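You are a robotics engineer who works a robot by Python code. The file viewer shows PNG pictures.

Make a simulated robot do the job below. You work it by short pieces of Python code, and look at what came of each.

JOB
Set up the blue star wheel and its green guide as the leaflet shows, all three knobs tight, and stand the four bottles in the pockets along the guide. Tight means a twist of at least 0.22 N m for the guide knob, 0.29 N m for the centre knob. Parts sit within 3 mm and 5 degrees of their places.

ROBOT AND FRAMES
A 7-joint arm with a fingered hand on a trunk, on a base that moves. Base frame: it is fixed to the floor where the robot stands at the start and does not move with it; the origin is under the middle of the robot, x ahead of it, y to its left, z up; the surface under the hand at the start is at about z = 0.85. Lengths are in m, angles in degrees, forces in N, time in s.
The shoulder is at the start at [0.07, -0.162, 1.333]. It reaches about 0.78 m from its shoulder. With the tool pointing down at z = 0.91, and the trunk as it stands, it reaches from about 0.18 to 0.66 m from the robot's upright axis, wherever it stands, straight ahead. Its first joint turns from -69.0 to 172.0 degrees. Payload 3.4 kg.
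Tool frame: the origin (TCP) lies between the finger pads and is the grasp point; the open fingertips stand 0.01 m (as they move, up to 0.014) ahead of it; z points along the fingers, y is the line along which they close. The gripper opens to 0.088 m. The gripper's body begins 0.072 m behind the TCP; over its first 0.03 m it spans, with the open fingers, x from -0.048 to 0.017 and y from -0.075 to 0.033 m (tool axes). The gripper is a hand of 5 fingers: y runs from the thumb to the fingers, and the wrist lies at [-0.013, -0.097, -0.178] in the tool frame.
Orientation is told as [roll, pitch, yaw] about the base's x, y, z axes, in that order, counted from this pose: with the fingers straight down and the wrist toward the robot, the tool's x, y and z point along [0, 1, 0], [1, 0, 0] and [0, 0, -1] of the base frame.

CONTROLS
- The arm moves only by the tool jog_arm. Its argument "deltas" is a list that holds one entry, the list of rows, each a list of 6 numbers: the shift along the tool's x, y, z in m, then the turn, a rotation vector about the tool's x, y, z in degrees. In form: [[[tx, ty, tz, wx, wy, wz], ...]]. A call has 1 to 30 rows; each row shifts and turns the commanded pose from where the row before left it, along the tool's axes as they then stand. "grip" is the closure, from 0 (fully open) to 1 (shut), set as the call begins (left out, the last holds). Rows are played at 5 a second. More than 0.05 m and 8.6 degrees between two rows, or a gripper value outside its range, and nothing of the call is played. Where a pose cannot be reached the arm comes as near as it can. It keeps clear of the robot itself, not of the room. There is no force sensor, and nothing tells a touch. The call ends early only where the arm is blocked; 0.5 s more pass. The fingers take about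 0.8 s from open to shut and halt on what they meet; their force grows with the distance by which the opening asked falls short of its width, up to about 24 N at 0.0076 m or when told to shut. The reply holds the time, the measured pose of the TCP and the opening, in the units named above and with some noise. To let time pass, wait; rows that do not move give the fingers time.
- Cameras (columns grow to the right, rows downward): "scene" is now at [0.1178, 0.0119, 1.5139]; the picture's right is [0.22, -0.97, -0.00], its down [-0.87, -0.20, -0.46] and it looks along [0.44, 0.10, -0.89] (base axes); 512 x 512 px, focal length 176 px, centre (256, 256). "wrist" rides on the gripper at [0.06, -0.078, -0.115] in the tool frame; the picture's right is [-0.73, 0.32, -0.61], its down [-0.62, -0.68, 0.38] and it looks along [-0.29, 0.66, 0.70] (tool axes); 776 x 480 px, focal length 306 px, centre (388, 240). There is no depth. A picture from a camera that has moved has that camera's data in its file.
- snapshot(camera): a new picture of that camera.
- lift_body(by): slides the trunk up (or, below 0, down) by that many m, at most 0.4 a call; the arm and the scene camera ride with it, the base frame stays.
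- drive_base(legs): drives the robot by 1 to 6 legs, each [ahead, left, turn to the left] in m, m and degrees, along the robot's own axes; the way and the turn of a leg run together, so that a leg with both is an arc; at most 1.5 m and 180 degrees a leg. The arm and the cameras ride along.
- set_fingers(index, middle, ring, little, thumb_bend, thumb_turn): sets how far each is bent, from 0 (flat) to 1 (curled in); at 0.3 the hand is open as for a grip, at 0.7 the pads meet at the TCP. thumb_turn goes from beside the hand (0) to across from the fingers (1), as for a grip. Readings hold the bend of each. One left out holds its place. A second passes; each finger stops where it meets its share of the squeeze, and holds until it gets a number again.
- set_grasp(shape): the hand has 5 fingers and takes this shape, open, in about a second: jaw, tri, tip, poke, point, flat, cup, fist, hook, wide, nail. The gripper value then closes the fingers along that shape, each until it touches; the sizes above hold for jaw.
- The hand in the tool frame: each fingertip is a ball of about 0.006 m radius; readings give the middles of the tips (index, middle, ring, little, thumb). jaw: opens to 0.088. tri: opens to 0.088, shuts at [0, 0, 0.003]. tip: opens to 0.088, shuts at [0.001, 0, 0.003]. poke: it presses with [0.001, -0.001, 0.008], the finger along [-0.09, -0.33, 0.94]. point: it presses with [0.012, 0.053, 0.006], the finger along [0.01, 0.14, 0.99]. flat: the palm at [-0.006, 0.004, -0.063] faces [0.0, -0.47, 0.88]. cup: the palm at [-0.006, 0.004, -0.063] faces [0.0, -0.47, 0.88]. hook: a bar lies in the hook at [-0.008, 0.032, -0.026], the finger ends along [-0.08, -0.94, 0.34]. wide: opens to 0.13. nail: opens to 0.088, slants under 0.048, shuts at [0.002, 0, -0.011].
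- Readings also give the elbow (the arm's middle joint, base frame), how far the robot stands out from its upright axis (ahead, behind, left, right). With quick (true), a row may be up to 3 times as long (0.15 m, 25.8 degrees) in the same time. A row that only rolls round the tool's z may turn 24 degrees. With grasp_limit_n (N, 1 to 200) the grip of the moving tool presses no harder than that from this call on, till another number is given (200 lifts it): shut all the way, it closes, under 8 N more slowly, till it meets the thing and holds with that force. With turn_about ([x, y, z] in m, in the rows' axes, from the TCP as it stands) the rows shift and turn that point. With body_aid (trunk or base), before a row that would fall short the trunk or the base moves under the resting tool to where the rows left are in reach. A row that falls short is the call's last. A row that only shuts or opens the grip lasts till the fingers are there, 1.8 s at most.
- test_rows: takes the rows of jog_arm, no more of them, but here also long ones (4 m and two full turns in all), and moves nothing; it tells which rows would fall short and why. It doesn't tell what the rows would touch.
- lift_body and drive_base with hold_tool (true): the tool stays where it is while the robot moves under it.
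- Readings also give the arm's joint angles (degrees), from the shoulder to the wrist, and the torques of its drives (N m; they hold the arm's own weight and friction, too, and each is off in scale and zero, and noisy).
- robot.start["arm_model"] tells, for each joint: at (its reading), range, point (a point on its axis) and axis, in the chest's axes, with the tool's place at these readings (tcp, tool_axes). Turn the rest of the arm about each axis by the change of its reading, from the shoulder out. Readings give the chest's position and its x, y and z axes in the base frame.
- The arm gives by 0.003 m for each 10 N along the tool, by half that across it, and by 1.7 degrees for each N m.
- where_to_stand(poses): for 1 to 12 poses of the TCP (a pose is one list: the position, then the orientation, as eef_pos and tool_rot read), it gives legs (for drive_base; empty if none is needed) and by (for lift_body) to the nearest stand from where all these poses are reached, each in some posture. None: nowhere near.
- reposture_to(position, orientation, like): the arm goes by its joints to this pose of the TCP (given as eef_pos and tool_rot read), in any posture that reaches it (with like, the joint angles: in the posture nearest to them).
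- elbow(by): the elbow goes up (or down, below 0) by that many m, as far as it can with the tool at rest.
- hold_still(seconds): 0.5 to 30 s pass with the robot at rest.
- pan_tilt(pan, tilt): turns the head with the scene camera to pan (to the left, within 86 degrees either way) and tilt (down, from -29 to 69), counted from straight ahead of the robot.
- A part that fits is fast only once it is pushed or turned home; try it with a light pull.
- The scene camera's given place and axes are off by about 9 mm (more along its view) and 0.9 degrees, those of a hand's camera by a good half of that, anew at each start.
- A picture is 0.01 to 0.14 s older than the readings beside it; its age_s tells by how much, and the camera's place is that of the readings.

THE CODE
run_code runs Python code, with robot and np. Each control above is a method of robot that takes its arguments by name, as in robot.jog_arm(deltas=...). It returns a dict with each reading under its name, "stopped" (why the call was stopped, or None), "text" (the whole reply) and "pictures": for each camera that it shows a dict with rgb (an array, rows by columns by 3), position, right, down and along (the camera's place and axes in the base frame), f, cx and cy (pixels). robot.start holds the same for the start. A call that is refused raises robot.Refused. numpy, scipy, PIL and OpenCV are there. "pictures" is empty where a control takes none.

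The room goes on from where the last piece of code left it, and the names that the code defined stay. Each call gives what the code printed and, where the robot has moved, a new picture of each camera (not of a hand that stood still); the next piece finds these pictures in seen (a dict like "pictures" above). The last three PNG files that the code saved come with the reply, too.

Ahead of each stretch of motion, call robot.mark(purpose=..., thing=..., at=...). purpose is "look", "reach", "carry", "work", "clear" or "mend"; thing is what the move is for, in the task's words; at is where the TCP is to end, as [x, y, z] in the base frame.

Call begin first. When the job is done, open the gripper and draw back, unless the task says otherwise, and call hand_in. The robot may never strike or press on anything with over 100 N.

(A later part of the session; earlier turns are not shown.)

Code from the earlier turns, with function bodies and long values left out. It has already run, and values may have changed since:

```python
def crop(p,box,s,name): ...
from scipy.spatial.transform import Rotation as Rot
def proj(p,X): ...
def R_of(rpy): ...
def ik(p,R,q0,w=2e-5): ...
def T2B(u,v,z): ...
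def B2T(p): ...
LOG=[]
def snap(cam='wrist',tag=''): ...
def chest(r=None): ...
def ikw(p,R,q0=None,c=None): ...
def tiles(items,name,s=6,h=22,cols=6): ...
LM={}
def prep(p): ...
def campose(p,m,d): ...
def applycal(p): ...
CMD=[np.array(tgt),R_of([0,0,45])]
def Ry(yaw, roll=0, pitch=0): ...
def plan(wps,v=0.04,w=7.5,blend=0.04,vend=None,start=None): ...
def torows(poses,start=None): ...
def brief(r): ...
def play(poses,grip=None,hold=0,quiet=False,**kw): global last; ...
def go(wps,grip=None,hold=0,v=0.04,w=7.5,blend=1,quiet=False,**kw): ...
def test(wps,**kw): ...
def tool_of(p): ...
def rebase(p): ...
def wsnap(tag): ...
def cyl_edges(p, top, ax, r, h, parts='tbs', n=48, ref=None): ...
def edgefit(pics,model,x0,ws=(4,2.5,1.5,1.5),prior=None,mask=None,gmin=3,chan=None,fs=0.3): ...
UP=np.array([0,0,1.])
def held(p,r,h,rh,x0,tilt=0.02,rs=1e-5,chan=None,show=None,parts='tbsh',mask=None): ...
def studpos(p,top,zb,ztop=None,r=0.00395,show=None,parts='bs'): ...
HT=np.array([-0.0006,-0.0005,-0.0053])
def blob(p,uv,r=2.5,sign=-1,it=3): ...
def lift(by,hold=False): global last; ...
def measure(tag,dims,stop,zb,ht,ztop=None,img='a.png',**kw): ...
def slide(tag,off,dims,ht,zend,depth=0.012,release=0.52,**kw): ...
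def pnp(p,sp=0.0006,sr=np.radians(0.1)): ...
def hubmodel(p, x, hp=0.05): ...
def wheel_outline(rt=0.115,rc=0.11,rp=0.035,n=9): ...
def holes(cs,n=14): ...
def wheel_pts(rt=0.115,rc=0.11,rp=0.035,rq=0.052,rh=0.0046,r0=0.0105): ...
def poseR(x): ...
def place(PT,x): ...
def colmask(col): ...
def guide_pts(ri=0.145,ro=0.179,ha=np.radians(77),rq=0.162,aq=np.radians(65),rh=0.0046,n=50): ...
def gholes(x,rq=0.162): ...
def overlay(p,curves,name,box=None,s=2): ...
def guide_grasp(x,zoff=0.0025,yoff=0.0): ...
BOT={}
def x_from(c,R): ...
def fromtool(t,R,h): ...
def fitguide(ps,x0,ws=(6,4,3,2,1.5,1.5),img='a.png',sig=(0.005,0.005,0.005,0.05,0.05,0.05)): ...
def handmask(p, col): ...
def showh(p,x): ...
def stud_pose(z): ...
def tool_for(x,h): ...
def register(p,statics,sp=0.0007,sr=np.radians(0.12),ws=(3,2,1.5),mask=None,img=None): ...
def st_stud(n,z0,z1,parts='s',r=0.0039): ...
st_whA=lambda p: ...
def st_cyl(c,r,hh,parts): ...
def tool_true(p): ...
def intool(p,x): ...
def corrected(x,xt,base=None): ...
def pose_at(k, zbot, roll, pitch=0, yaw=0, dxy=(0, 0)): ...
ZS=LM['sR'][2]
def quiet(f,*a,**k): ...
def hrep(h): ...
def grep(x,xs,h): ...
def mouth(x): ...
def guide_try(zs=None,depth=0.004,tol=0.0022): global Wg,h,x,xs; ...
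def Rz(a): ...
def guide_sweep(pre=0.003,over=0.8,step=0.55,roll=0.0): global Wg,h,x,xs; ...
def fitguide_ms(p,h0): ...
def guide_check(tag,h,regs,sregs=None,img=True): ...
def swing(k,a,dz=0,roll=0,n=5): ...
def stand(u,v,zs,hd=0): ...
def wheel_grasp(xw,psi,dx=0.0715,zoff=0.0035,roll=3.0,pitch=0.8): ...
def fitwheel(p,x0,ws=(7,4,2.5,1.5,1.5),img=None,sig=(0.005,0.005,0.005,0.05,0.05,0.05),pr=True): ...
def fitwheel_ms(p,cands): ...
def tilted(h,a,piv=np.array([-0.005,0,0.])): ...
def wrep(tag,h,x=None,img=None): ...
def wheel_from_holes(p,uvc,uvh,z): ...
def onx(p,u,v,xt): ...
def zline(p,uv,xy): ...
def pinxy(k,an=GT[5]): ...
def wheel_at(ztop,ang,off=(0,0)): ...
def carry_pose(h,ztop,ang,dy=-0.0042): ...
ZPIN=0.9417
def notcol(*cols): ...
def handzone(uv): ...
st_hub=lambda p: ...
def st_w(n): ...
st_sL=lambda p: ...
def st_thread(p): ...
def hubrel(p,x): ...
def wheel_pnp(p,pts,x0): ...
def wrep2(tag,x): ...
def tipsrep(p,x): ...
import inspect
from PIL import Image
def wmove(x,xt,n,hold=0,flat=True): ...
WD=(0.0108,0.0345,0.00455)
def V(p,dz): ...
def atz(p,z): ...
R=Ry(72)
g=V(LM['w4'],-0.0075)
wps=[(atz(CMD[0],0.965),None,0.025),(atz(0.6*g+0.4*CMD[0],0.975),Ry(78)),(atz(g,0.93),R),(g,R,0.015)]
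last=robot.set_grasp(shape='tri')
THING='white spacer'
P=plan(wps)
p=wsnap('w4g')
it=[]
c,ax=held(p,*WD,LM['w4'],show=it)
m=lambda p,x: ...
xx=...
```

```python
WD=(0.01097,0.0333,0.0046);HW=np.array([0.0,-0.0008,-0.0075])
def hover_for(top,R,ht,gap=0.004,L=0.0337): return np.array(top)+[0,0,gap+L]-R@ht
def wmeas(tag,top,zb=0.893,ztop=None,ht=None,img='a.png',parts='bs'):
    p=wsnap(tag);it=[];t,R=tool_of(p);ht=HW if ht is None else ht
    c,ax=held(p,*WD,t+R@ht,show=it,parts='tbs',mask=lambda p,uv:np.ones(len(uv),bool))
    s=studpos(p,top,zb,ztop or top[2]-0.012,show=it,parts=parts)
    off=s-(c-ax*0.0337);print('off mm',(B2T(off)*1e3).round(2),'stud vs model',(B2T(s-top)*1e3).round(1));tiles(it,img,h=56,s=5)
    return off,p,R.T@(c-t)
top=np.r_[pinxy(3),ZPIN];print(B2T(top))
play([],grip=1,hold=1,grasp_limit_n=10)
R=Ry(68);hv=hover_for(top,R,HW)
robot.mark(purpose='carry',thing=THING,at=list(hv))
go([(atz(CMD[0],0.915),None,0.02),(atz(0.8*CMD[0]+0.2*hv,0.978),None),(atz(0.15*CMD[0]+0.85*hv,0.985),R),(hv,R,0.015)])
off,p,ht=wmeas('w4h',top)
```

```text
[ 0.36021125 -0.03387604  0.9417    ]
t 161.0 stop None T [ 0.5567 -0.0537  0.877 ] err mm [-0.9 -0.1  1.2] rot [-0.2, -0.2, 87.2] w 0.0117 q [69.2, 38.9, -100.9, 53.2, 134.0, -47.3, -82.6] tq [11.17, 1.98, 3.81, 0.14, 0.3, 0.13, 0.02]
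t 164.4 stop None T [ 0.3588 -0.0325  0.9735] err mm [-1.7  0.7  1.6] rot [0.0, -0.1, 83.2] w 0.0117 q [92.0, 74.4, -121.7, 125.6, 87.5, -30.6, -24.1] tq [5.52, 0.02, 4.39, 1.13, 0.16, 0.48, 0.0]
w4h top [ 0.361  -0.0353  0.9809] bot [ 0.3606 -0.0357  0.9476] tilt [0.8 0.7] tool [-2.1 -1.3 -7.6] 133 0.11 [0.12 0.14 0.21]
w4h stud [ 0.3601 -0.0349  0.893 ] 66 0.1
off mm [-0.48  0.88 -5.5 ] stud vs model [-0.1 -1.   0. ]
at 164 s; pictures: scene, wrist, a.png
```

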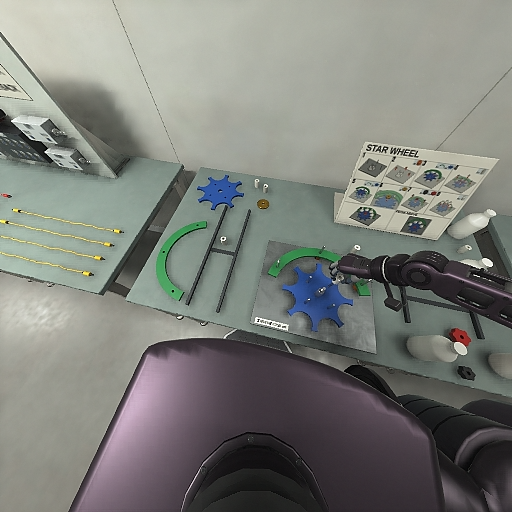

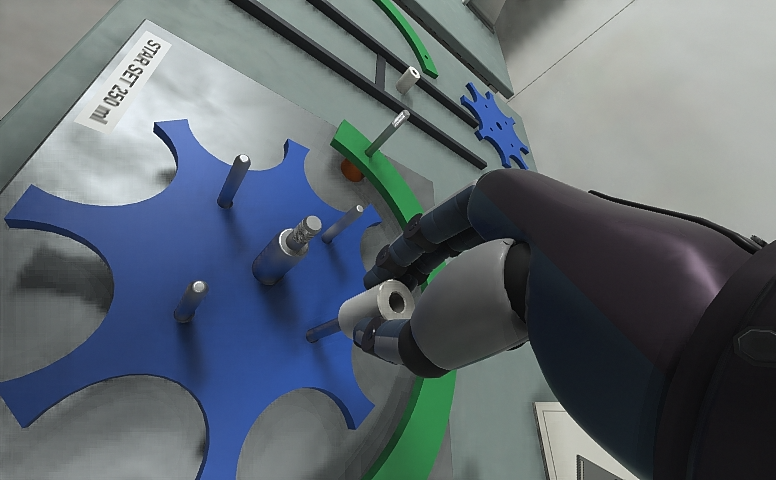

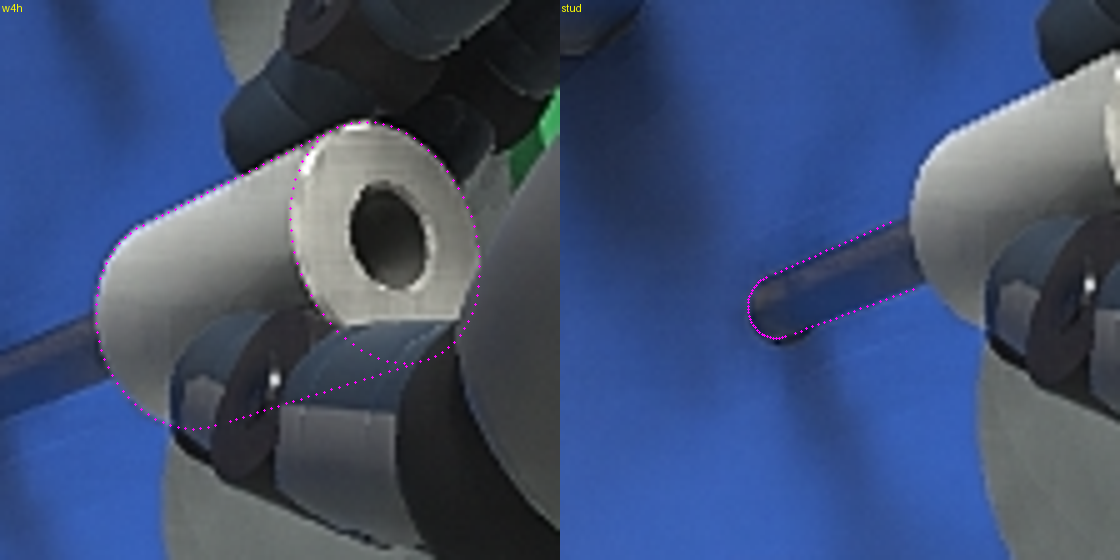

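```python
ok=slide('w4i',off,WD,ht,0.893+0.0337+ht[2]+0.0005,parts='tbs',release=0.52);print(ok)
```

```text
t 165.9 stop None T [ 0.3588 -0.0307  0.9547] err mm [-1.3  1.6  0.3] rot [0.0, -0.1, 83.2] w 0.0117 q [89.0, 72.8, -122.3, 123.7, 85.6, -27.7, -23.9] tq [5.9, 0.03, 4.35, 1.45, -0.02, 0.57, -0.01]
w4i top [ 0.3605 -0.0339  0.9628] bot [ 0.3597 -0.0341  0.9295] tilt [1.4 0.5] tool [-2.2 -1.4 -7.8] 132 0.11 [0.12 0.15 0.23]
t 167.2 stop None T [ 0.36   -0.0324  0.9203] err mm [-0.  -0.1  0.7] rot [0.0, -0.1, 83.2] w 0.0117 q [83.4, 69.8, -123.2, 119.4, 82.8, -22.3, -24.4] tq [6.53, 1.27, 4.28, 1.46, -0.1, 0.5, 0.01]
t 168.7 stop None T [ 0.3604 -0.0325  0.9204] err mm [ 0.3 -0.2  0.8] rot [0.0, -0.1, 83.2] w 0.0427 q [83.5, 69.8, -123.2, 119.4, 82.8, -22.3, -24.4] tq [6.29, 0.73, 4.1, 1.77, 0.06, 0.48, 0.02]
True
at 169 s; pictures: scene, wrist, a.png
```

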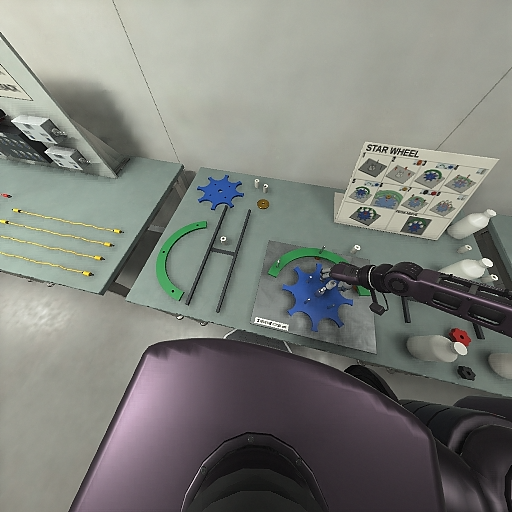

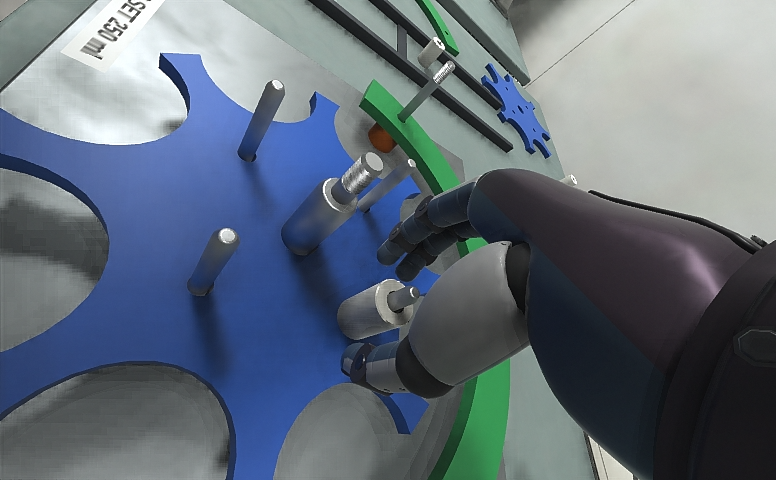

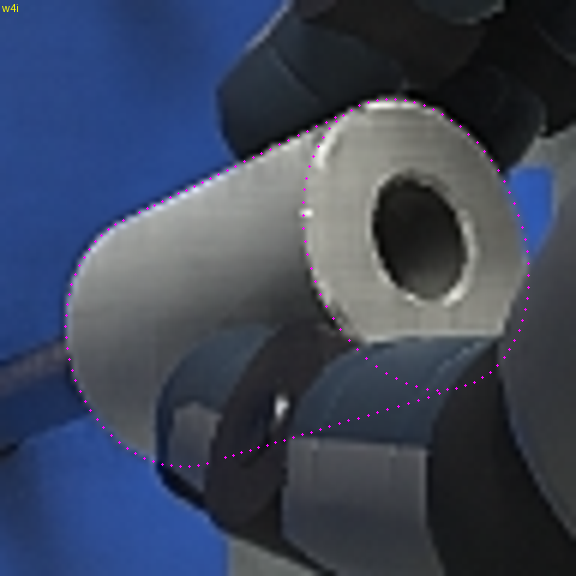

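```python
def wcheck(tag,top):
    p=wsnap(tag);it=[];t,R=tool_of(p)
    m=lambda p,x:cyl_edges(p,np.r_[x[0],x[1],0.8497+0.0334],UP,0.01097,0.0334,'tbs',n=72)
    xx,i=edgefit(p,m,top[:2],ws=(7,4,2,1.5));c=np.r_[xx,0.8831];d=R.T@(c-t)
    print(tag,B2T(c).round(4),'tool',(d*1e3).round(1),i['n'],i['med']);tiles([(p,proj(p,c-[0,0,0.017]),[proj(p,m(p,xx)[0])],tag)],'b.png',h=60,s=4)
    return c,d,i
HW=np.array([-0.0015,-0.001,-0.0075])
R=Ry(60);g=atz(LM['w5'],0.8758)+T2B(-0.0005,0,0)
robot.mark(purpose='reach',thing=THING,at=list(g))
go([(atz(CMD[0],0.972),None,0.025),(atz(0.75*g+0.25*CMD[0],0.975),R),(atz(g,0.925),R),(g,R,0.015)],grip=0.45)
c,d,i=wcheck('w5g',LM['w5'])
if np.hypot(d[0]+0.001,d[1])<0.003 and i['med']<0.3:
    top=np.r_[LM['sRb'][:2],ZS]
    play([],grip=1,hold=1,quiet=True)
    hv=hover_for(top,R,HW)
    robot.mark(purpose='carry',thing=THING,at=list(hv))
    go([(atz(CMD[0],0.915),None,0.02),(atz(0.7*CMD[0]+0.3*hv,0.99),None),(atz(0.15*CMD[0]+0.85*hv,0.998),R),(hv,R,0.015)])
    off,p,ht=wmeas('w5h',top,ztop=ZS-0.025)
```

```text
t 172.4 stop None T [ 0.5471 -0.1352  0.8775] err mm [-1.3  0.9  1.7] rot [0.0, -0.1, 75.2] w 0.0476 q [66.3, 47.5, -97.0, 52.8, 134.9, -45.9, -80.9] tq [10.85, 3.37, 3.79, 0.21, 0.28, 0.11, 0.05]
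w5g [ 0.5494 -0.1359  0.8831] tool [-1.9  0.9 -5.9] 146 0.19
t 177.8 stop None T [ 0.3916 -0.1405  0.9861] err mm [-1.1  1.4  1.3] rot [0.0, -0.1, 75.2] w 0.0132 q [83.4, 84.0, -107.2, 109.5, 111.5, -39.7, -51.6] tq [4.77, 1.69, 5.03, 0.59, 0.33, 0.33, -0.02]
w5h top [ 0.392  -0.142   0.9925] bot [ 0.3919 -0.1427  0.9592] tilt [0.1 1.1] tool [-0.6 -1.2 -6.8] 129 0.11 [0.14 0.13 0.22]
w5h stud [ 0.3926 -0.1432  0.893 ] 69 0.21
off mm [ 0.73 -0.47 -4.18] stud vs model [-0.9  0.4  0. ]
at 178 s; pictures: scene, wrist, b.png, a.png
```

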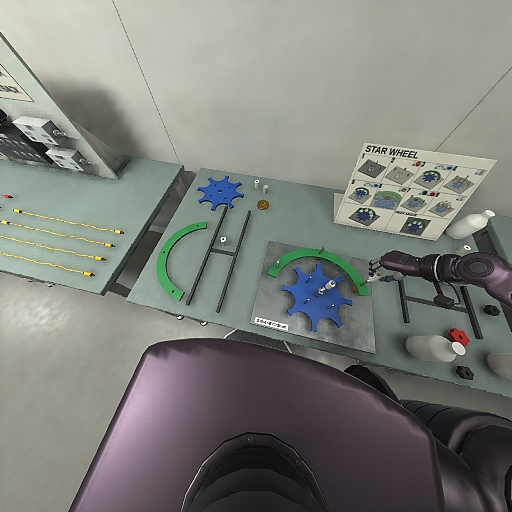

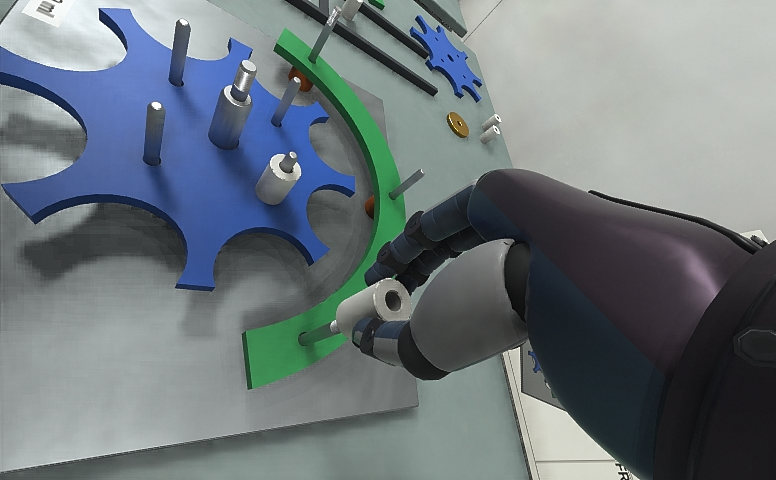

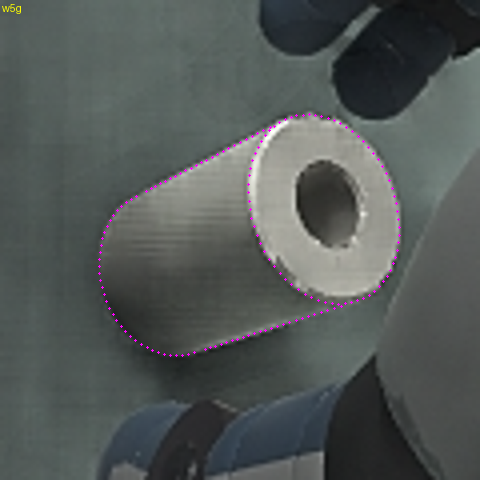

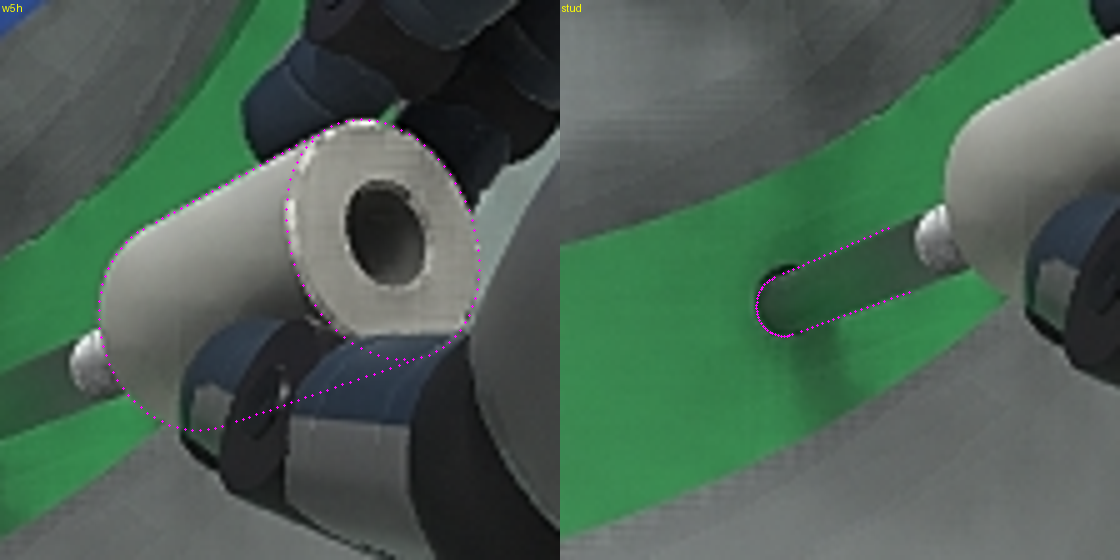

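```python
ok=slide('w5i',off,WD,ht,0.893+0.0337+ht[2]+0.0005,parts='tbs',release=0.5);print(ok)
for yaw in(50,65,80):
    R=Ry(yaw);print(yaw,[ (np.round(ikw(a,R)[0]),round(ikw(a,R)[1],4)) for a in(atz(LM['w1'],0.8758),np.r_[pinxy(0),0.92],np.r_[pinxy(1),0.92])])
```

```text
t 179.5 stop None T [ 0.3927 -0.1418  0.9688] err mm [-0.7  0.6  0.1] rot [0.0, -0.1, 75.2] w 0.0123 q [81.0, 82.8, -107.9, 107.8, 112.6, -37.1, -54.0] tq [4.96, 1.17, 4.64, 1.18, 0.15, 0.4, 0.05]
w5i top [ 0.3929 -0.1433  0.9753] bot [ 0.3921 -0.1434  0.942 ] tilt [1.4 0.3] tool [-1.1 -0.9 -6.6] 129 0.1 [0.12 0.12 0.2 ]
t 180.5 stop None T [ 0.3928 -0.1409  0.9204] err mm [-0.6  1.5 -0. ] rot [0.1, -0.1, 75.1] w 0.0122 q [73.5, 78.4, -109.0, 102.3, 117.2, -30.0, -61.9] tq [4.83, 3.03, 4.26, 1.24, 0.04, 0.3, -0.01]
t 182.0 stop None T [ 0.3926 -0.141   0.9202] err mm [-0.8  1.4 -0.2] rot [0.1, 0.0, 75.1] w 0.044 q [73.5, 78.4, -109.0, 102.3, 117.1, -30.0, -61.8] tq [5.84, 2.72, 4.54, 1.0, 0.19, 0.27, 0.02]
True
50 [(array([  68.,   -9., -110.,   65.,   46.,  -38.,   51.]), np.float64(0.0001)), (array([ 55.,  62., -94., 129.,  34., -41.,  33.]), np.float64(0.0)), (array([ 31.,  68., -78., 141.,  22., -48.,  35.]), np.float64(0.0))]
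65 [(array([ 63.,  -7., -99.,  61.,  59., -37.,  15.]), np.float64(0.0)), (array([ 55.,  62., -91., 124.,  56., -37.,   3.]), np.float64(0.0)), (array([ 41.,  69., -86., 137.,  39., -40.,  13.]), np.float64(0.0))]
80 [(array([  72.,  -12., -117.,   53.,  104.,  -25.,  -22.]), np.float64(0.0)), (array([  70.,   60., -106.,  119.,   79.,  -31.,  -25.]), np.float64(0.0)), (array([ 56.,  67., -98., 133.,  59., -35., -12.]), np.float64(0.0))]
at 182 s; pictures: scene, wrist, a.png
```

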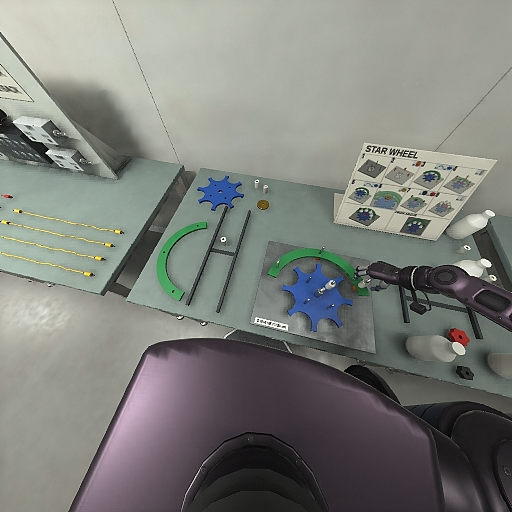

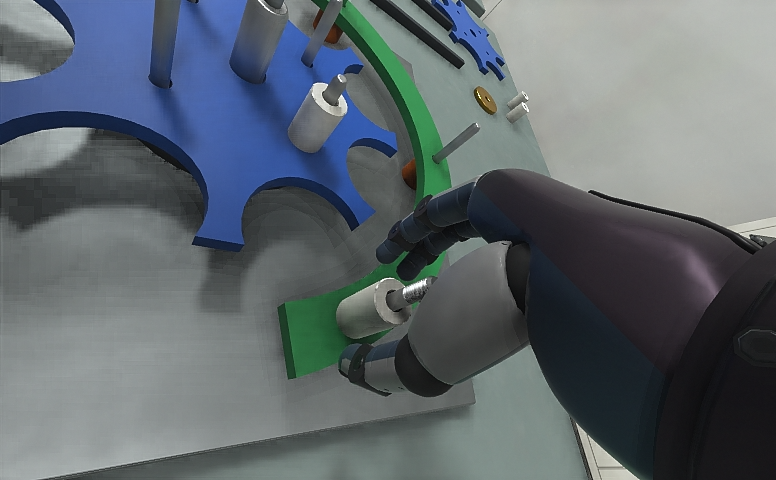

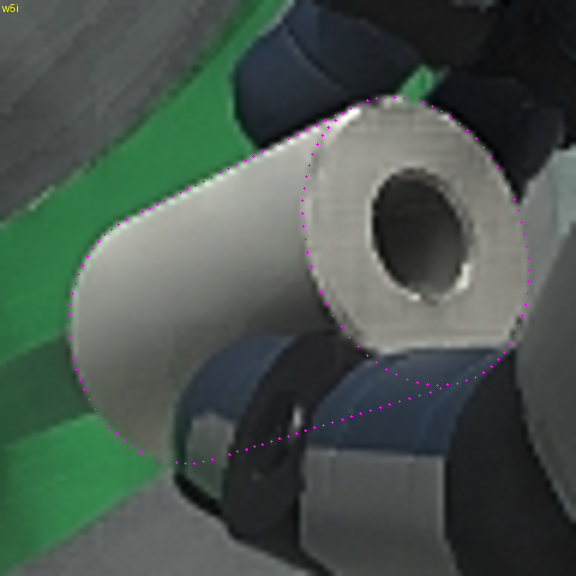

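```python
R=Ry(80);g=atz(LM['w1'],0.8762)
robot.mark(purpose='reach',thing=THING,at=list(g))
a=CMD[0].copy()
go([(atz(a,0.975),None,0.025),(atz(0.2*g+0.8*a,1.0),Ry(66)),(atz(0.7*g+0.3*a,0.995),R),(atz(g,0.93),R),(g,R,0.015)],grip=0.48,v=0.045)
c,d,i=wcheck('w1g',LM['w1'])
if np.hypot(d[0]+0.001,d[1])<0.003 and i['med']<0.3:
    top=np.r_[pinxy(0),ZPIN]
    play([],grip=1,hold=1,quiet=True)
    R=Ry(92);hv=hover_for(top,R,HW)
    robot.mark(purpose='carry',thing=THING,at=list(hv))
    a=CMD[0].copy()
    go([(atz(a,0.92),None,0.022),(atz(0.72*a+0.28*hv,1.0),None),(atz(0.2*a+0.8*hv,1.003),R),(atz(hv,0.985),R),(hv,R,0.012)])
    off,p,ht=wmeas('w1h',top)
```

```text
t 186.9 stop None T [0.4612 0.381  0.877 ] err mm [-0.5  1.2  0.8] rot [0.3, -0.2, 95.0] w 0.0452 q [61.7, -8.9, -94.3, 53.2, 80.1, -38.5, -21.2] tq [11.21, -2.38, 3.87, 2.08, 0.09, 0.48, 0.02]
w1g [0.4619 0.3805 0.8831] tool [-0.6 -0.5 -6.1] 152 0.1
t 192.8 stop None T [0.3553 0.0417 0.9739] err mm [-2.2  1.2  2. ] rot [0.1, -0.2, 107.1] w 0.0119 q [68.6, 60.8, -92.5, 121.2, 93.8, -46.7, -41.1] tq [7.07, 1.87, 4.41, 1.52, 0.16, 0.47, 0.06]
w1h top [0.3593 0.0418 0.978 ] bot [0.3604 0.0404 0.9447] tilt [-1.8  2.5] tool [-3.4  0.2 -4.6] 134 0.28 [0.09 0.22 0.27]
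w1h stud [0.3579 0.0393 0.893 ] 68 0.18
off mm [-2.48 -1.04 -2.62] stud vs model [-1.1 -0.2  0. ]
at 193 s; pictures: scene, wrist, b.png, a.png
```

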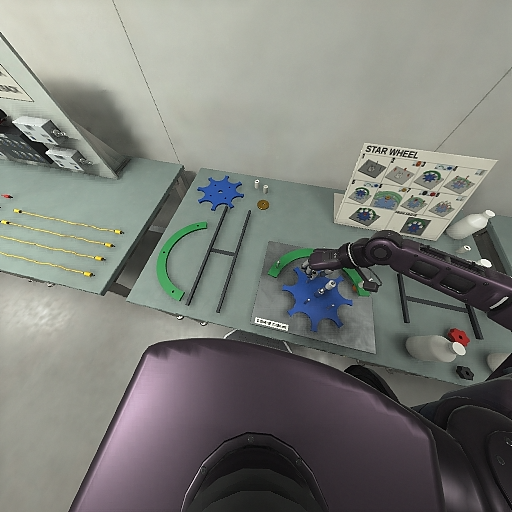

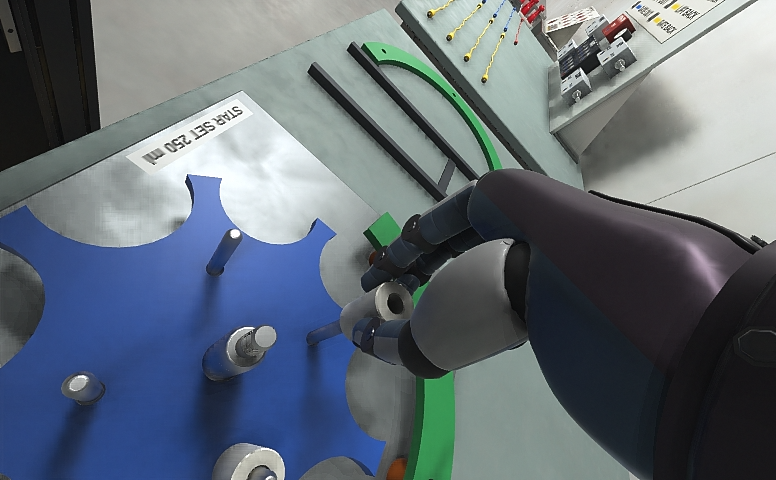

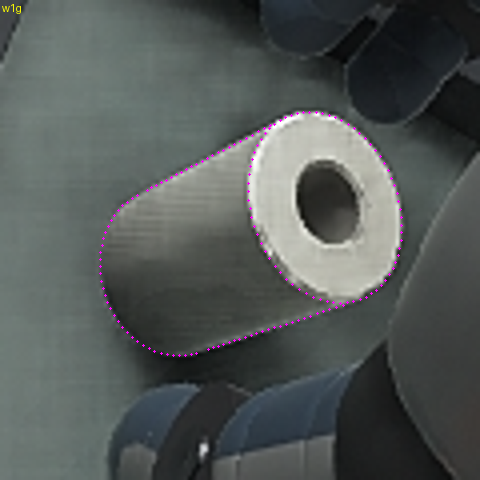

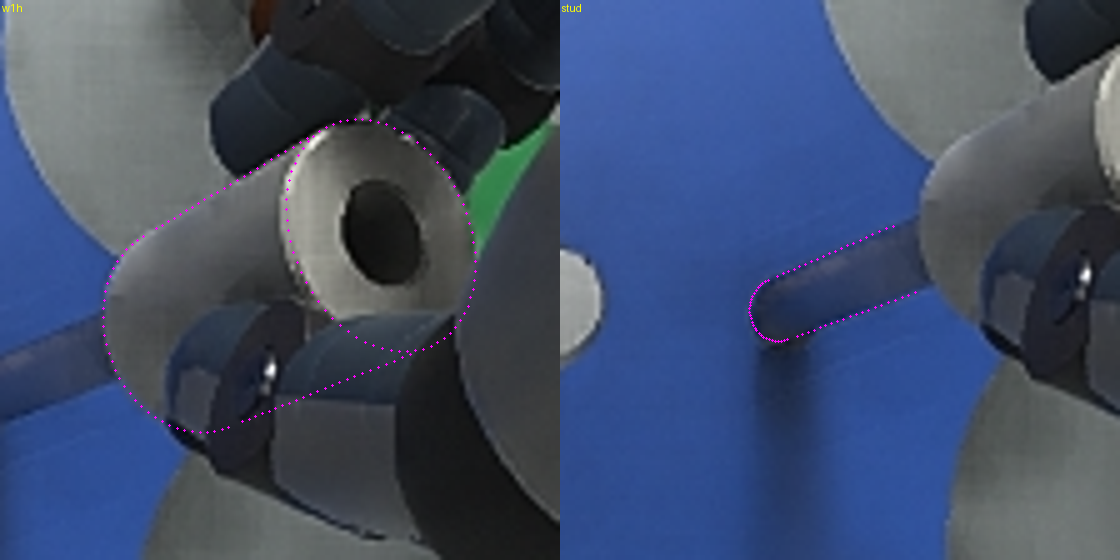

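```python
def thumbmask(p,uv):
    u,v=uv[:,0],uv[:,1]
    return ~((u>351)&(v>316-np.clip((365-u)*0.0,0,9)))&(u<409)
def held(p,r,h,rh,x0,tilt=0.02,rs=1e-5,chan=None,show=None,parts='tbs',mask=None,zs=0.0006):
    t,R=tool_of(p);x0=np.array(x0)
    m=lambda p,x:cyl_edges(p,x[:3],np.array([x[3],x[4],1]),r,h,parts,n=72,ref=rh)
    x,i=edgefit(p,m,np.r_[x0,0,0],prior=lambda y:np.r_[y[3:5]/tilt,(y[2]-x0[2])/zs*8],chan=chan,mask=thumbmask,ws=(4,2.5,1.5,1.5))
    ax=np.array([x[3],x[4],1]);ax/=np.linalg.norm(ax)
    print(p['tag'],'top',B2T(x[:3]).round(4),'bot',B2T(x[:3]-ax*h).round(4),'tilt',np.degrees(B2T(ax)[:2]).round(1),'tool',(R.T@(x[:3]-t)*1e3).round(1),i['n'],i['med'],(i['sd'][:3]*1e3).round(2))
    if show is not None: show.append((p,proj(p,x[:3]-ax*h/2),[proj(p,m(p,x)[0])],p['tag']))
    return x[:3],ax
it=[];t,R=tool_of(p)
for parts in('fbs','tbs'):
    c,ax=held(p,*WD,t+R@np.array([-0.001,-0.001,-0.0066]),show=it,parts=parts)
s=studpos(p,top,0.893,top[2]-0.012)
print((B2T(s-(c-ax*0.0337))*1e3).round(2));tiles(it,'a.png',h=50,s=6)
```

```text
w1h top [0.3583 0.0398 0.9799] bot [0.3598 0.0397 0.9467] tilt [-2.6  0.3] tool [-2.3 -1.7 -6.6] 66 0.11 [0.08 0.22 0.15]
w1h top [0.3583 0.0399 0.9799] bot [0.3598 0.0397 0.9467] tilt [-2.6  0.3] tool [-2.3 -1.7 -6.6] 82 0.11 [0.05 0.13 0.15]
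w1h stud [0.3579 0.0393 0.893 ] 68 0.18
[-1.91 -0.3  -4.56]
at 193 s; pictures: a.png
```

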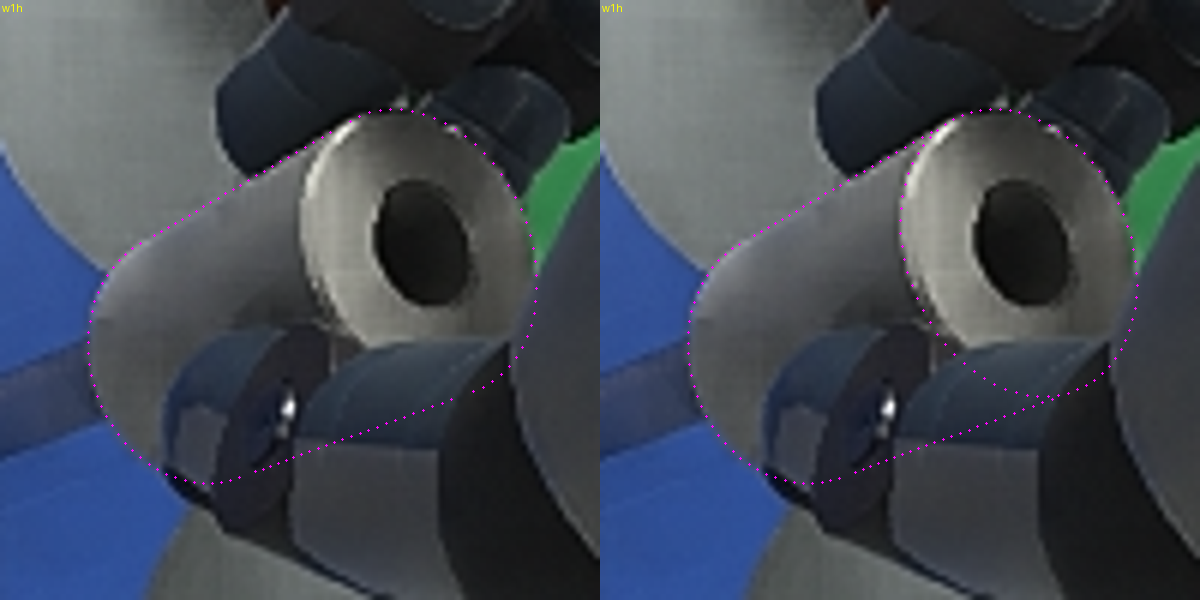

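```python
off=s-(c-ax*0.0337);ht=R.T@(c-t)
ok=slide('w1i',off,WD,ht,0.893+0.0337+ht[2]+0.0005,parts='tbs',release=0.52);print(ok)
```

```text
t 194.2 stop None T [0.3537 0.0414 0.9563] err mm [-1.9  1.2  1. ] rot [0.1, -0.2, 107.2] w 0.0128 q [66.4, 60.3, -93.3, 120.0, 92.2, -45.0, -42.0] tq [6.78, 2.74, 4.34, 1.88, 0.33, 0.38, -0.01]
w1i top [0.3563 0.0398 0.9622] bot [0.3585 0.039  0.929 ] tilt [-3.9  1.5] tool [-2.  -1.4 -6.6] 83 0.1 [0.05 0.13 0.15]
CHECK [ 0.00029116  0.00035904 -0.00002899] 0.0009593740980250454
False
at 194 s; pictures: scene, wrist, a.png
```

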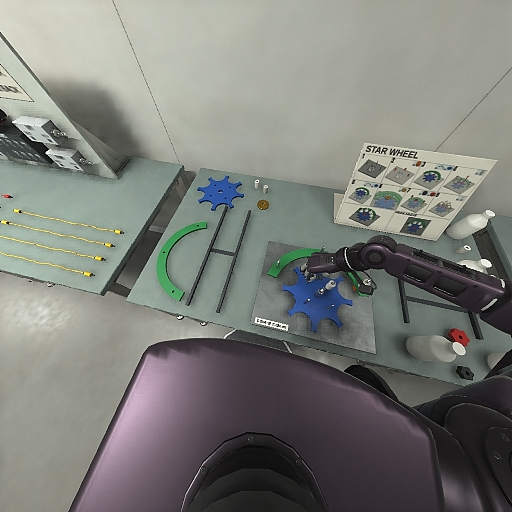

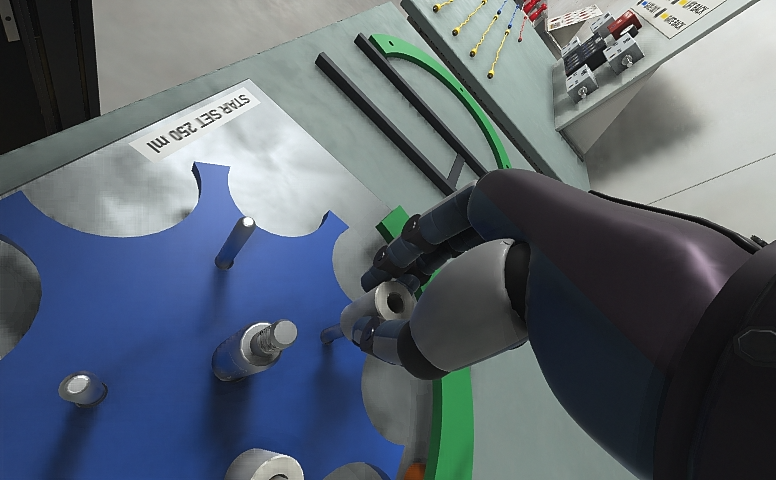

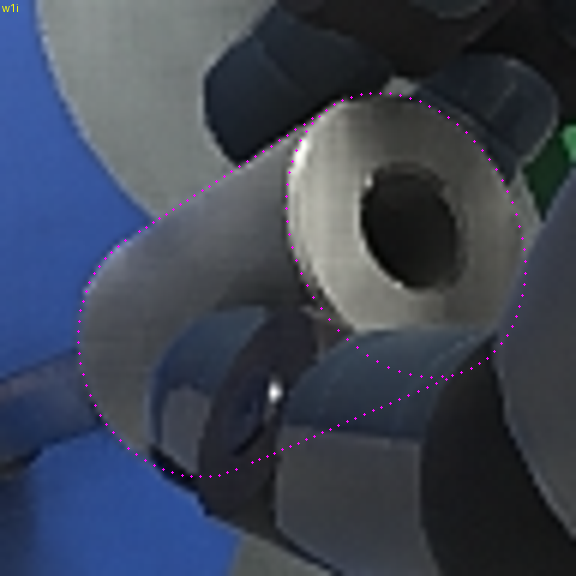

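```python
def finish(zend,dxy=(0,0),release=0.52):
    p0=CMD[0]+T2B(dxy[0],dxy[1],0)
    r=go([(V(p0,-0.006),None,0.006),(atz(p0,zend),None)],v=0.016)
    if r['eef_pos'][2]-CMD[0][2]>0.003: print('CHECK z');return False
    robot.mark(purpose='clear',thing=THING,at=list(V(CMD[0],0.07)))
    play([],grip=release,hold=1);return True
print(finish(0.893+0.0337+ht[2]+0.0005,(0.0012,-0.0004)))
last=robot.pan_tilt(pan=-35,tilt=55) if False else last
s=applycal(snap('scene','s_w3'));crop(s,(400,190,512,400),5,'b.png')
```

```text
t 195.6 stop None T [0.3548 0.0407 0.9225] err mm [-1.9  1.   1.9] rot [0.1, -0.2, 107.1] w 0.0128 q [64.2, 58.3, -96.7, 115.6, 91.5, -40.8, -45.6] tq [6.92, 2.96, 4.07, 2.56, 0.21, 0.27, 0.07]
t 197.1 stop None T [0.3551 0.0407 0.9222] err mm [-1.6  0.9  1.6] rot [0.1, -0.2, 107.1] w 0.0424 q [64.2, 58.2, -96.7, 115.5, 91.5, -40.8, -45.7] tq [7.46, 2.48, 4.43, 2.13, 0.2, 0.38, 0.01]
True
at 197 s; pictures: scene, wrist, b.png
```

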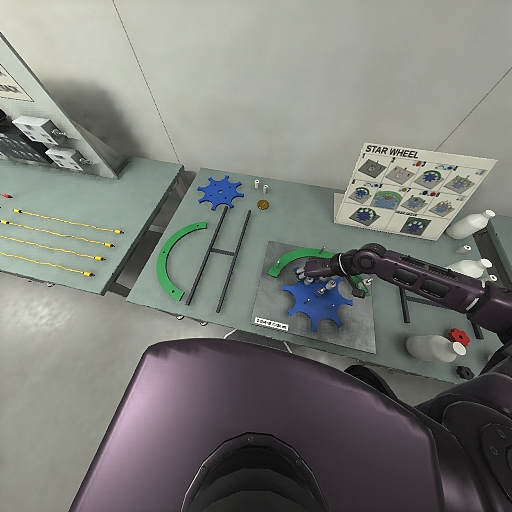

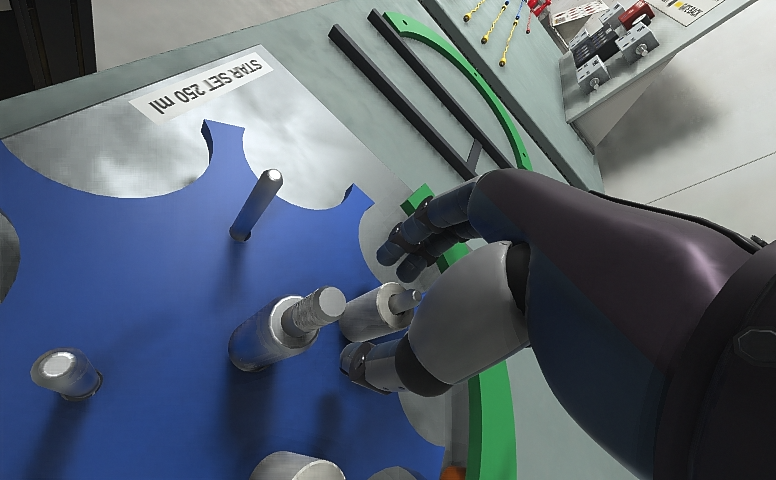

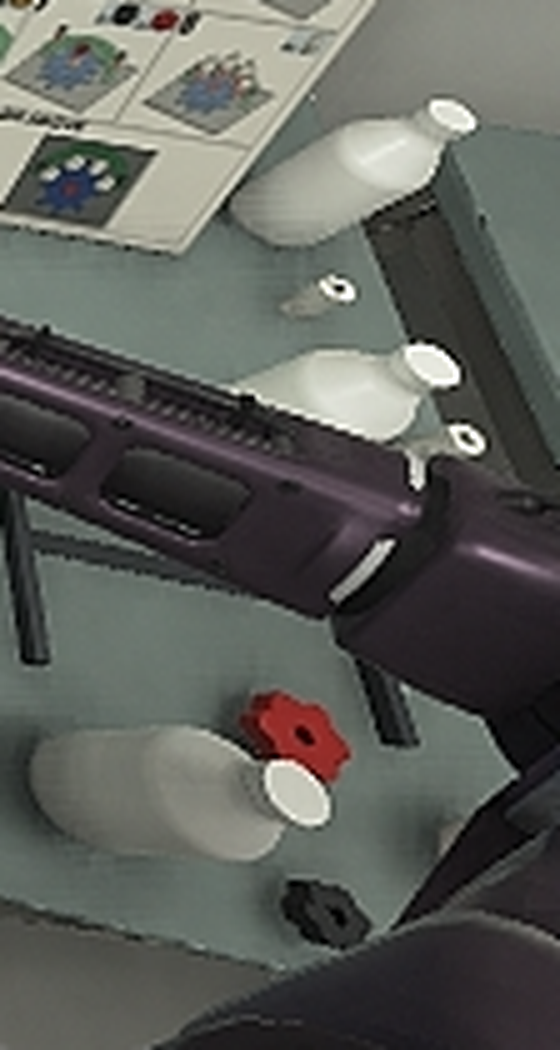

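```python
for j,q in enumerate(LOG):
    if q['cam']=='scene' and j<40: print(j,q['tag'],q['head pan, tilt'],B2T(q['position']).round(2))
def posel(p,R):
    return [float(a) for a in np.r_[p,Rot.from_matrix(R@R_of([0,0,0]).T).as_euler('xyz',degrees=True)]]
print(posel(*CMD),last['tool_rot'])
ps=[(T2B(0.645,-0.553,0.876),Ry(45)),(T2B(0.533,-0.608,0.876),Ry(40)),(np.r_[pinxy(1),0.92],Ry(95)),(np.r_[pinxy(2),0.92],Ry(130)),(np.r_[pinxy(1),0.98],Ry(95)),(np.r_[pinxy(2),0.98],Ry(130))]
print(robot.where_to_stand(poses=[posel(*a) for a in ps])['text'])
for st_ in((0.04,-0.2,1.279),(0.07,-0.22,1.279),(0.05,-0.25,1.279)):
    print(st_)
    for a in ps:
        q,e,er=ikw(*a,c=stand(*st_));print('  ',q.round(),round(e,4),round(er,1))
```

```text
0 s0 [12.9, 62.9] [ 0.12 -0.02  1.52]
3 s1 [12.9, 62.9] [0.12 0.17 1.52]
5 s1 [12.9, 62.9] [0.12 0.17 1.52]
7 s2 [12.9, 62.9] [0.12 0.17 1.52]
26 s3 [12.9, 62.9] [0.12 0.17 1.44]
31 s4 [12.9, 62.9] [0.12 0.17 1.44]
33 w25s [12.9, 62.9] [0.12 0.17 1.45]
35 w26s [12.9, 62.9] [0.12 0.17 1.45]
37 w27s [12.9, 62.9] [0.12 0.17 1.45]
39 w28s [12.9, 62.9] [0.12 0.17 1.45]
[0.33429155484950174, 0.13073124528672486, 0.9206031169401163, 0.0, 0.0, 107.0] [0.1, -0.2, 107.1]
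legs: [[0.15, -0.375, 0.0]]
by: -0.1
(0.04, -0.2, 1.279)
   [ 62.  32. -71.  12. 122. -58. -86.] 0.0144 1.7
   [ 49.  62. -73.  56. 127. -44. -73.] 0.0 0.0
   [ 49.  -3. -92. 102.  45. -62.   8.] 0.0 0.0
   [  65.    5. -101.  103.   83.  -52.  -37.] 0.0 0.0
   [ 59.  -4. -91. 109.  51. -65.  16.] 0.0 0.0
   [ 72.   5. -98. 109.  88. -54. -30.] 0.0 0.0
(0.07, -0.22, 1.279)
   [ 58.  43. -73.  36. 119. -51. -74.] 0.0 0.0
   [ 48.  69. -79.  71. 126. -35. -68.] 0.0 0.0
   [ 46.  -7. -92. 102.  40. -65.  11.] 0.0 0.0
   [  63.    1. -102.  104.   78.  -52.  -29.] 0.0 0.0
   [ 57.  -9. -92. 108.  47. -68.  20.] 0.0 0.0
   [ 71.   1. -98. 111.  82. -54. -23.] 0.0 0.0
(0.05, -0.25, 1.279)
   [ 60.  38. -74.  33. 117. -50. -71.] 0.0001 0.0
   [ 51.  66. -80.  72. 119. -33. -59.] 0.0 0.0
   [ 50. -12. -93.  92.  45. -60.   9.] 0.0 0.0
   [  64.   -4. -101.   95.   84.  -51.  -35.] 0.0 0.0
   [ 58. -13. -91.  99.  51. -65.  16.] 0.0 0.0
   [ 72.  -4. -98. 101.  88. -54. -29.] 0.0 0.0
at 197 s; pictures: scene, wrist
```

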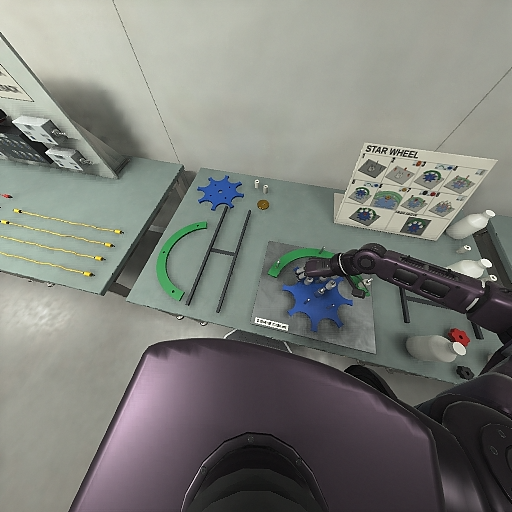

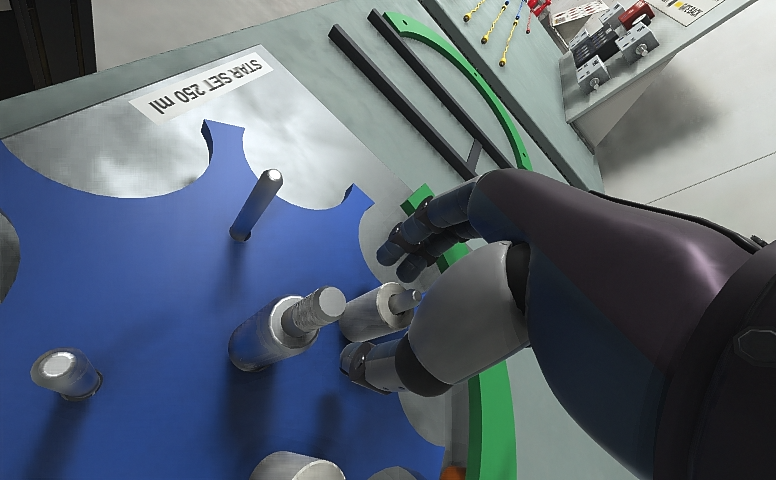

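```python
q=LOG[0];Image.fromarray(q['rgb']).resize((1280,1280),Image.LANCZOS).save('a.png')
```

```text
at 197 s; pictures: a.png
```

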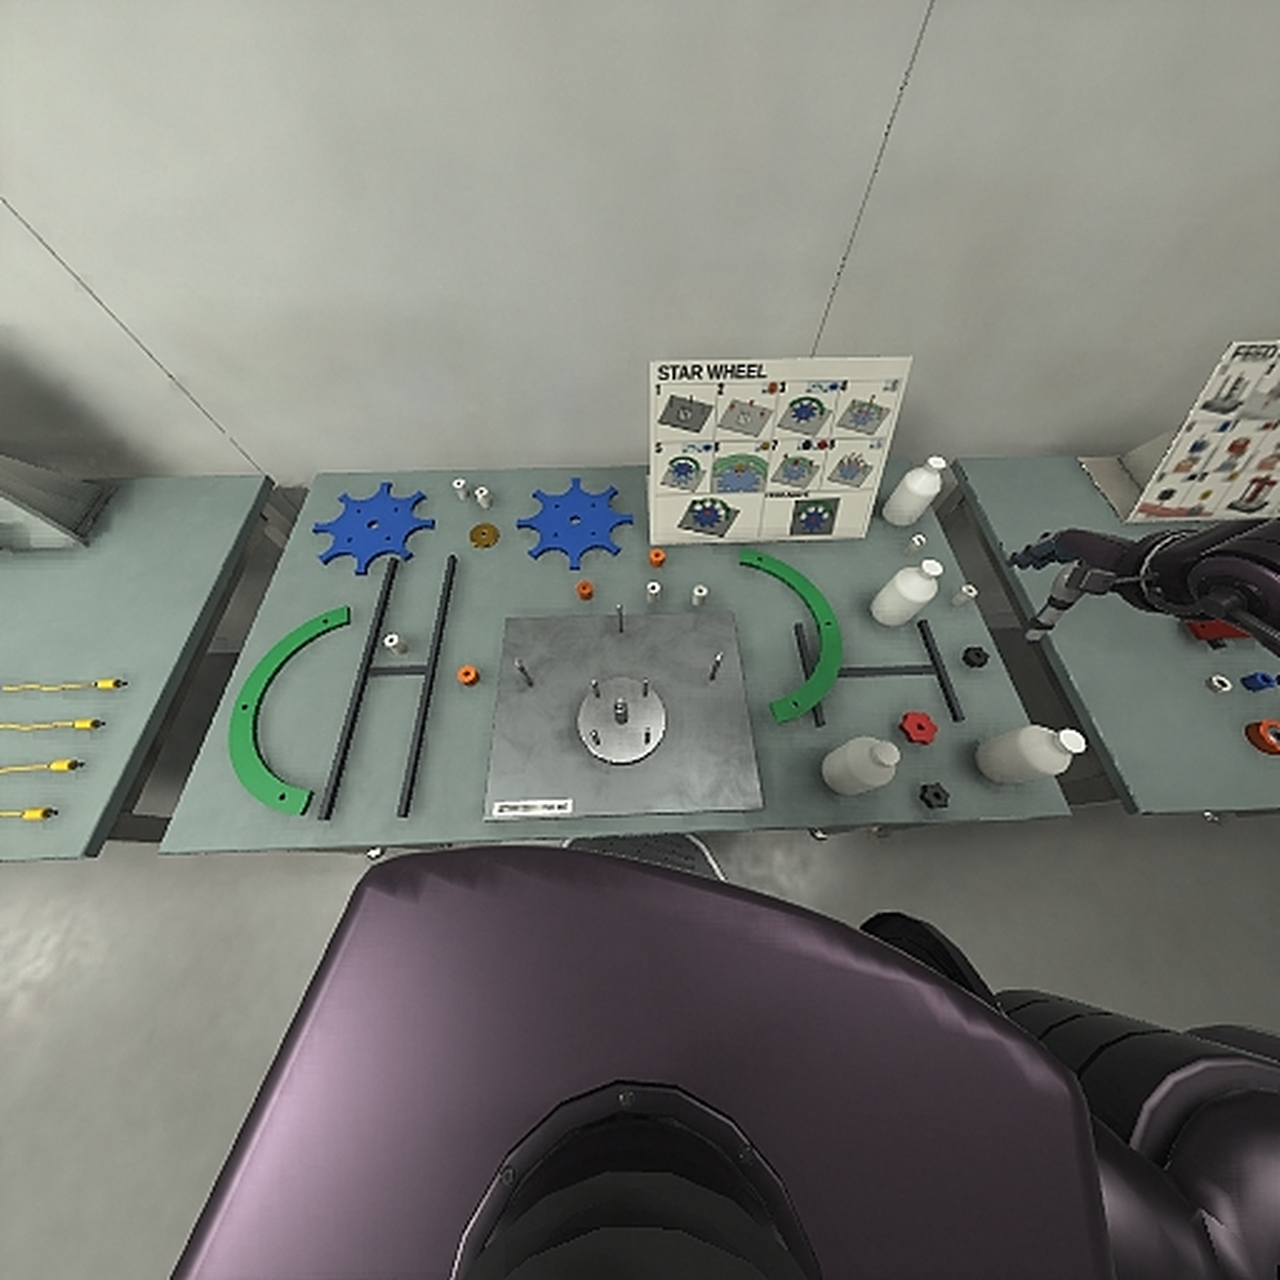

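```python
def meanpose(n=8):
    A=[];B=[]
    for j in range(n):
        r=robot.snapshot(camera='scene');A.append(np.r_[r['eef_pos'],r['tool_rot']]);B.append(r['robot x, y, heading'])
    A=np.array(A);R=Rot.from_matrix(np.array([R_of(a[3:]) for a in A])).mean().as_matrix()
    return A[:,:3].mean(0),R,np.mean(B,0),A.std(0),np.std(B,0)
def drive(u,v,hd=0,n=8):
    global last
    p0,R0,b0,s1,s2=meanpose(n)
    d=Rz(-b0[2])@(T2B(u,v,0)-np.r_[b0[:2],0]);turn=15+hd-b0[2]
    if abs(turn)>1:   # an arc: undo the bend of the way
        a=np.radians(turn);d=Rz(-turn/2)@d*(a/2)/np.sin(a/2)
    r=robot.drive_base(legs=[[float(d[0]),float(d[1]),float(turn)]]);last=r
    p1,R1,b1,s1,s2=meanpose(n)
    a=Rot.from_matrix(R1@R0.T).as_rotvec()[2];D=Rz(np.degrees(a))
    CMD[0]=np.r_[(p1+D@(CMD[0]-p0))[:2],CMD[0][2]];CMD[1]=D@CMD[1]
    brief(r);print('base',B2T(np.r_[b1[:2],0]).round(4),round(b1[2]-15,2),'turned',round(np.degrees(a),2),round(b1[2]-b0[2],2),'noise',s1.round(4),s2.round(4));return r
W7=T2B(0.533,-0.608,0.8831);W6=T2B(0.645,-0.553,0.8831)
SB=(0.07,-0.23)
b=B2T(np.r_[last['robot x, y, heading'][:2],0]);print(b)
R=Ry(38);pre=atz(W7,1.035)+T2B(b[0]-SB[0]-0.01,b[1]-SB[1],0)
robot.mark(purpose='reach',thing=THING,at=list(atz(W7,0.876)))
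a=CMD[0].copy()
go([(atz(a,0.985),None,0.025),(atz(0.7*a+0.3*pre,1.02),Ry(78)),(pre,R)],grip=0.42,v=0.045)
drive(*SB)
p=wsnap('w7a');overlay(p,[proj(p,W7),proj(p,W6)]+[proj(p,np.r_[BOT[k][:2],0.9815]) for k in (BOT if isinstance(BOT,dict) else range(4))],'a.png',s=1.5);print(BOT)
```

```text
[-0.00255394  0.14810765  0.        ]
t 200.0 stop None T [ 0.4493 -0.2275  1.0359] err mm [-1.1  2.3  0.9] rot [0.1, 0.2, 53.2] w 0.0505 q [70.4, 84.8, -81.7, 95.4, 109.0, -47.6, -37.7] tq [5.51, 3.53, 5.34, 0.68, 0.13, 0.51, 0.06]
Traceback (most recent call last):
  File "code121", line 26, in <module>
    drive(*SB)
    ~~~~~^^^^^
  File "code121", line 10, in drive
    p0,R0,b0,s1,s2=meanpose(n)
                   ~~~~~~~~^^^
  File "code121", line 5, in meanpose
    r=robot.snapshot(camera='scene');A.append(np.r_[r['eef_pos'],r['tool_rot']]);B.append(r['robot x, y, heading'])
                                                    ~^^^^^^^^^^^
KeyError: 'eef_pos'
at 200 s; pictures: scene, wrist
```

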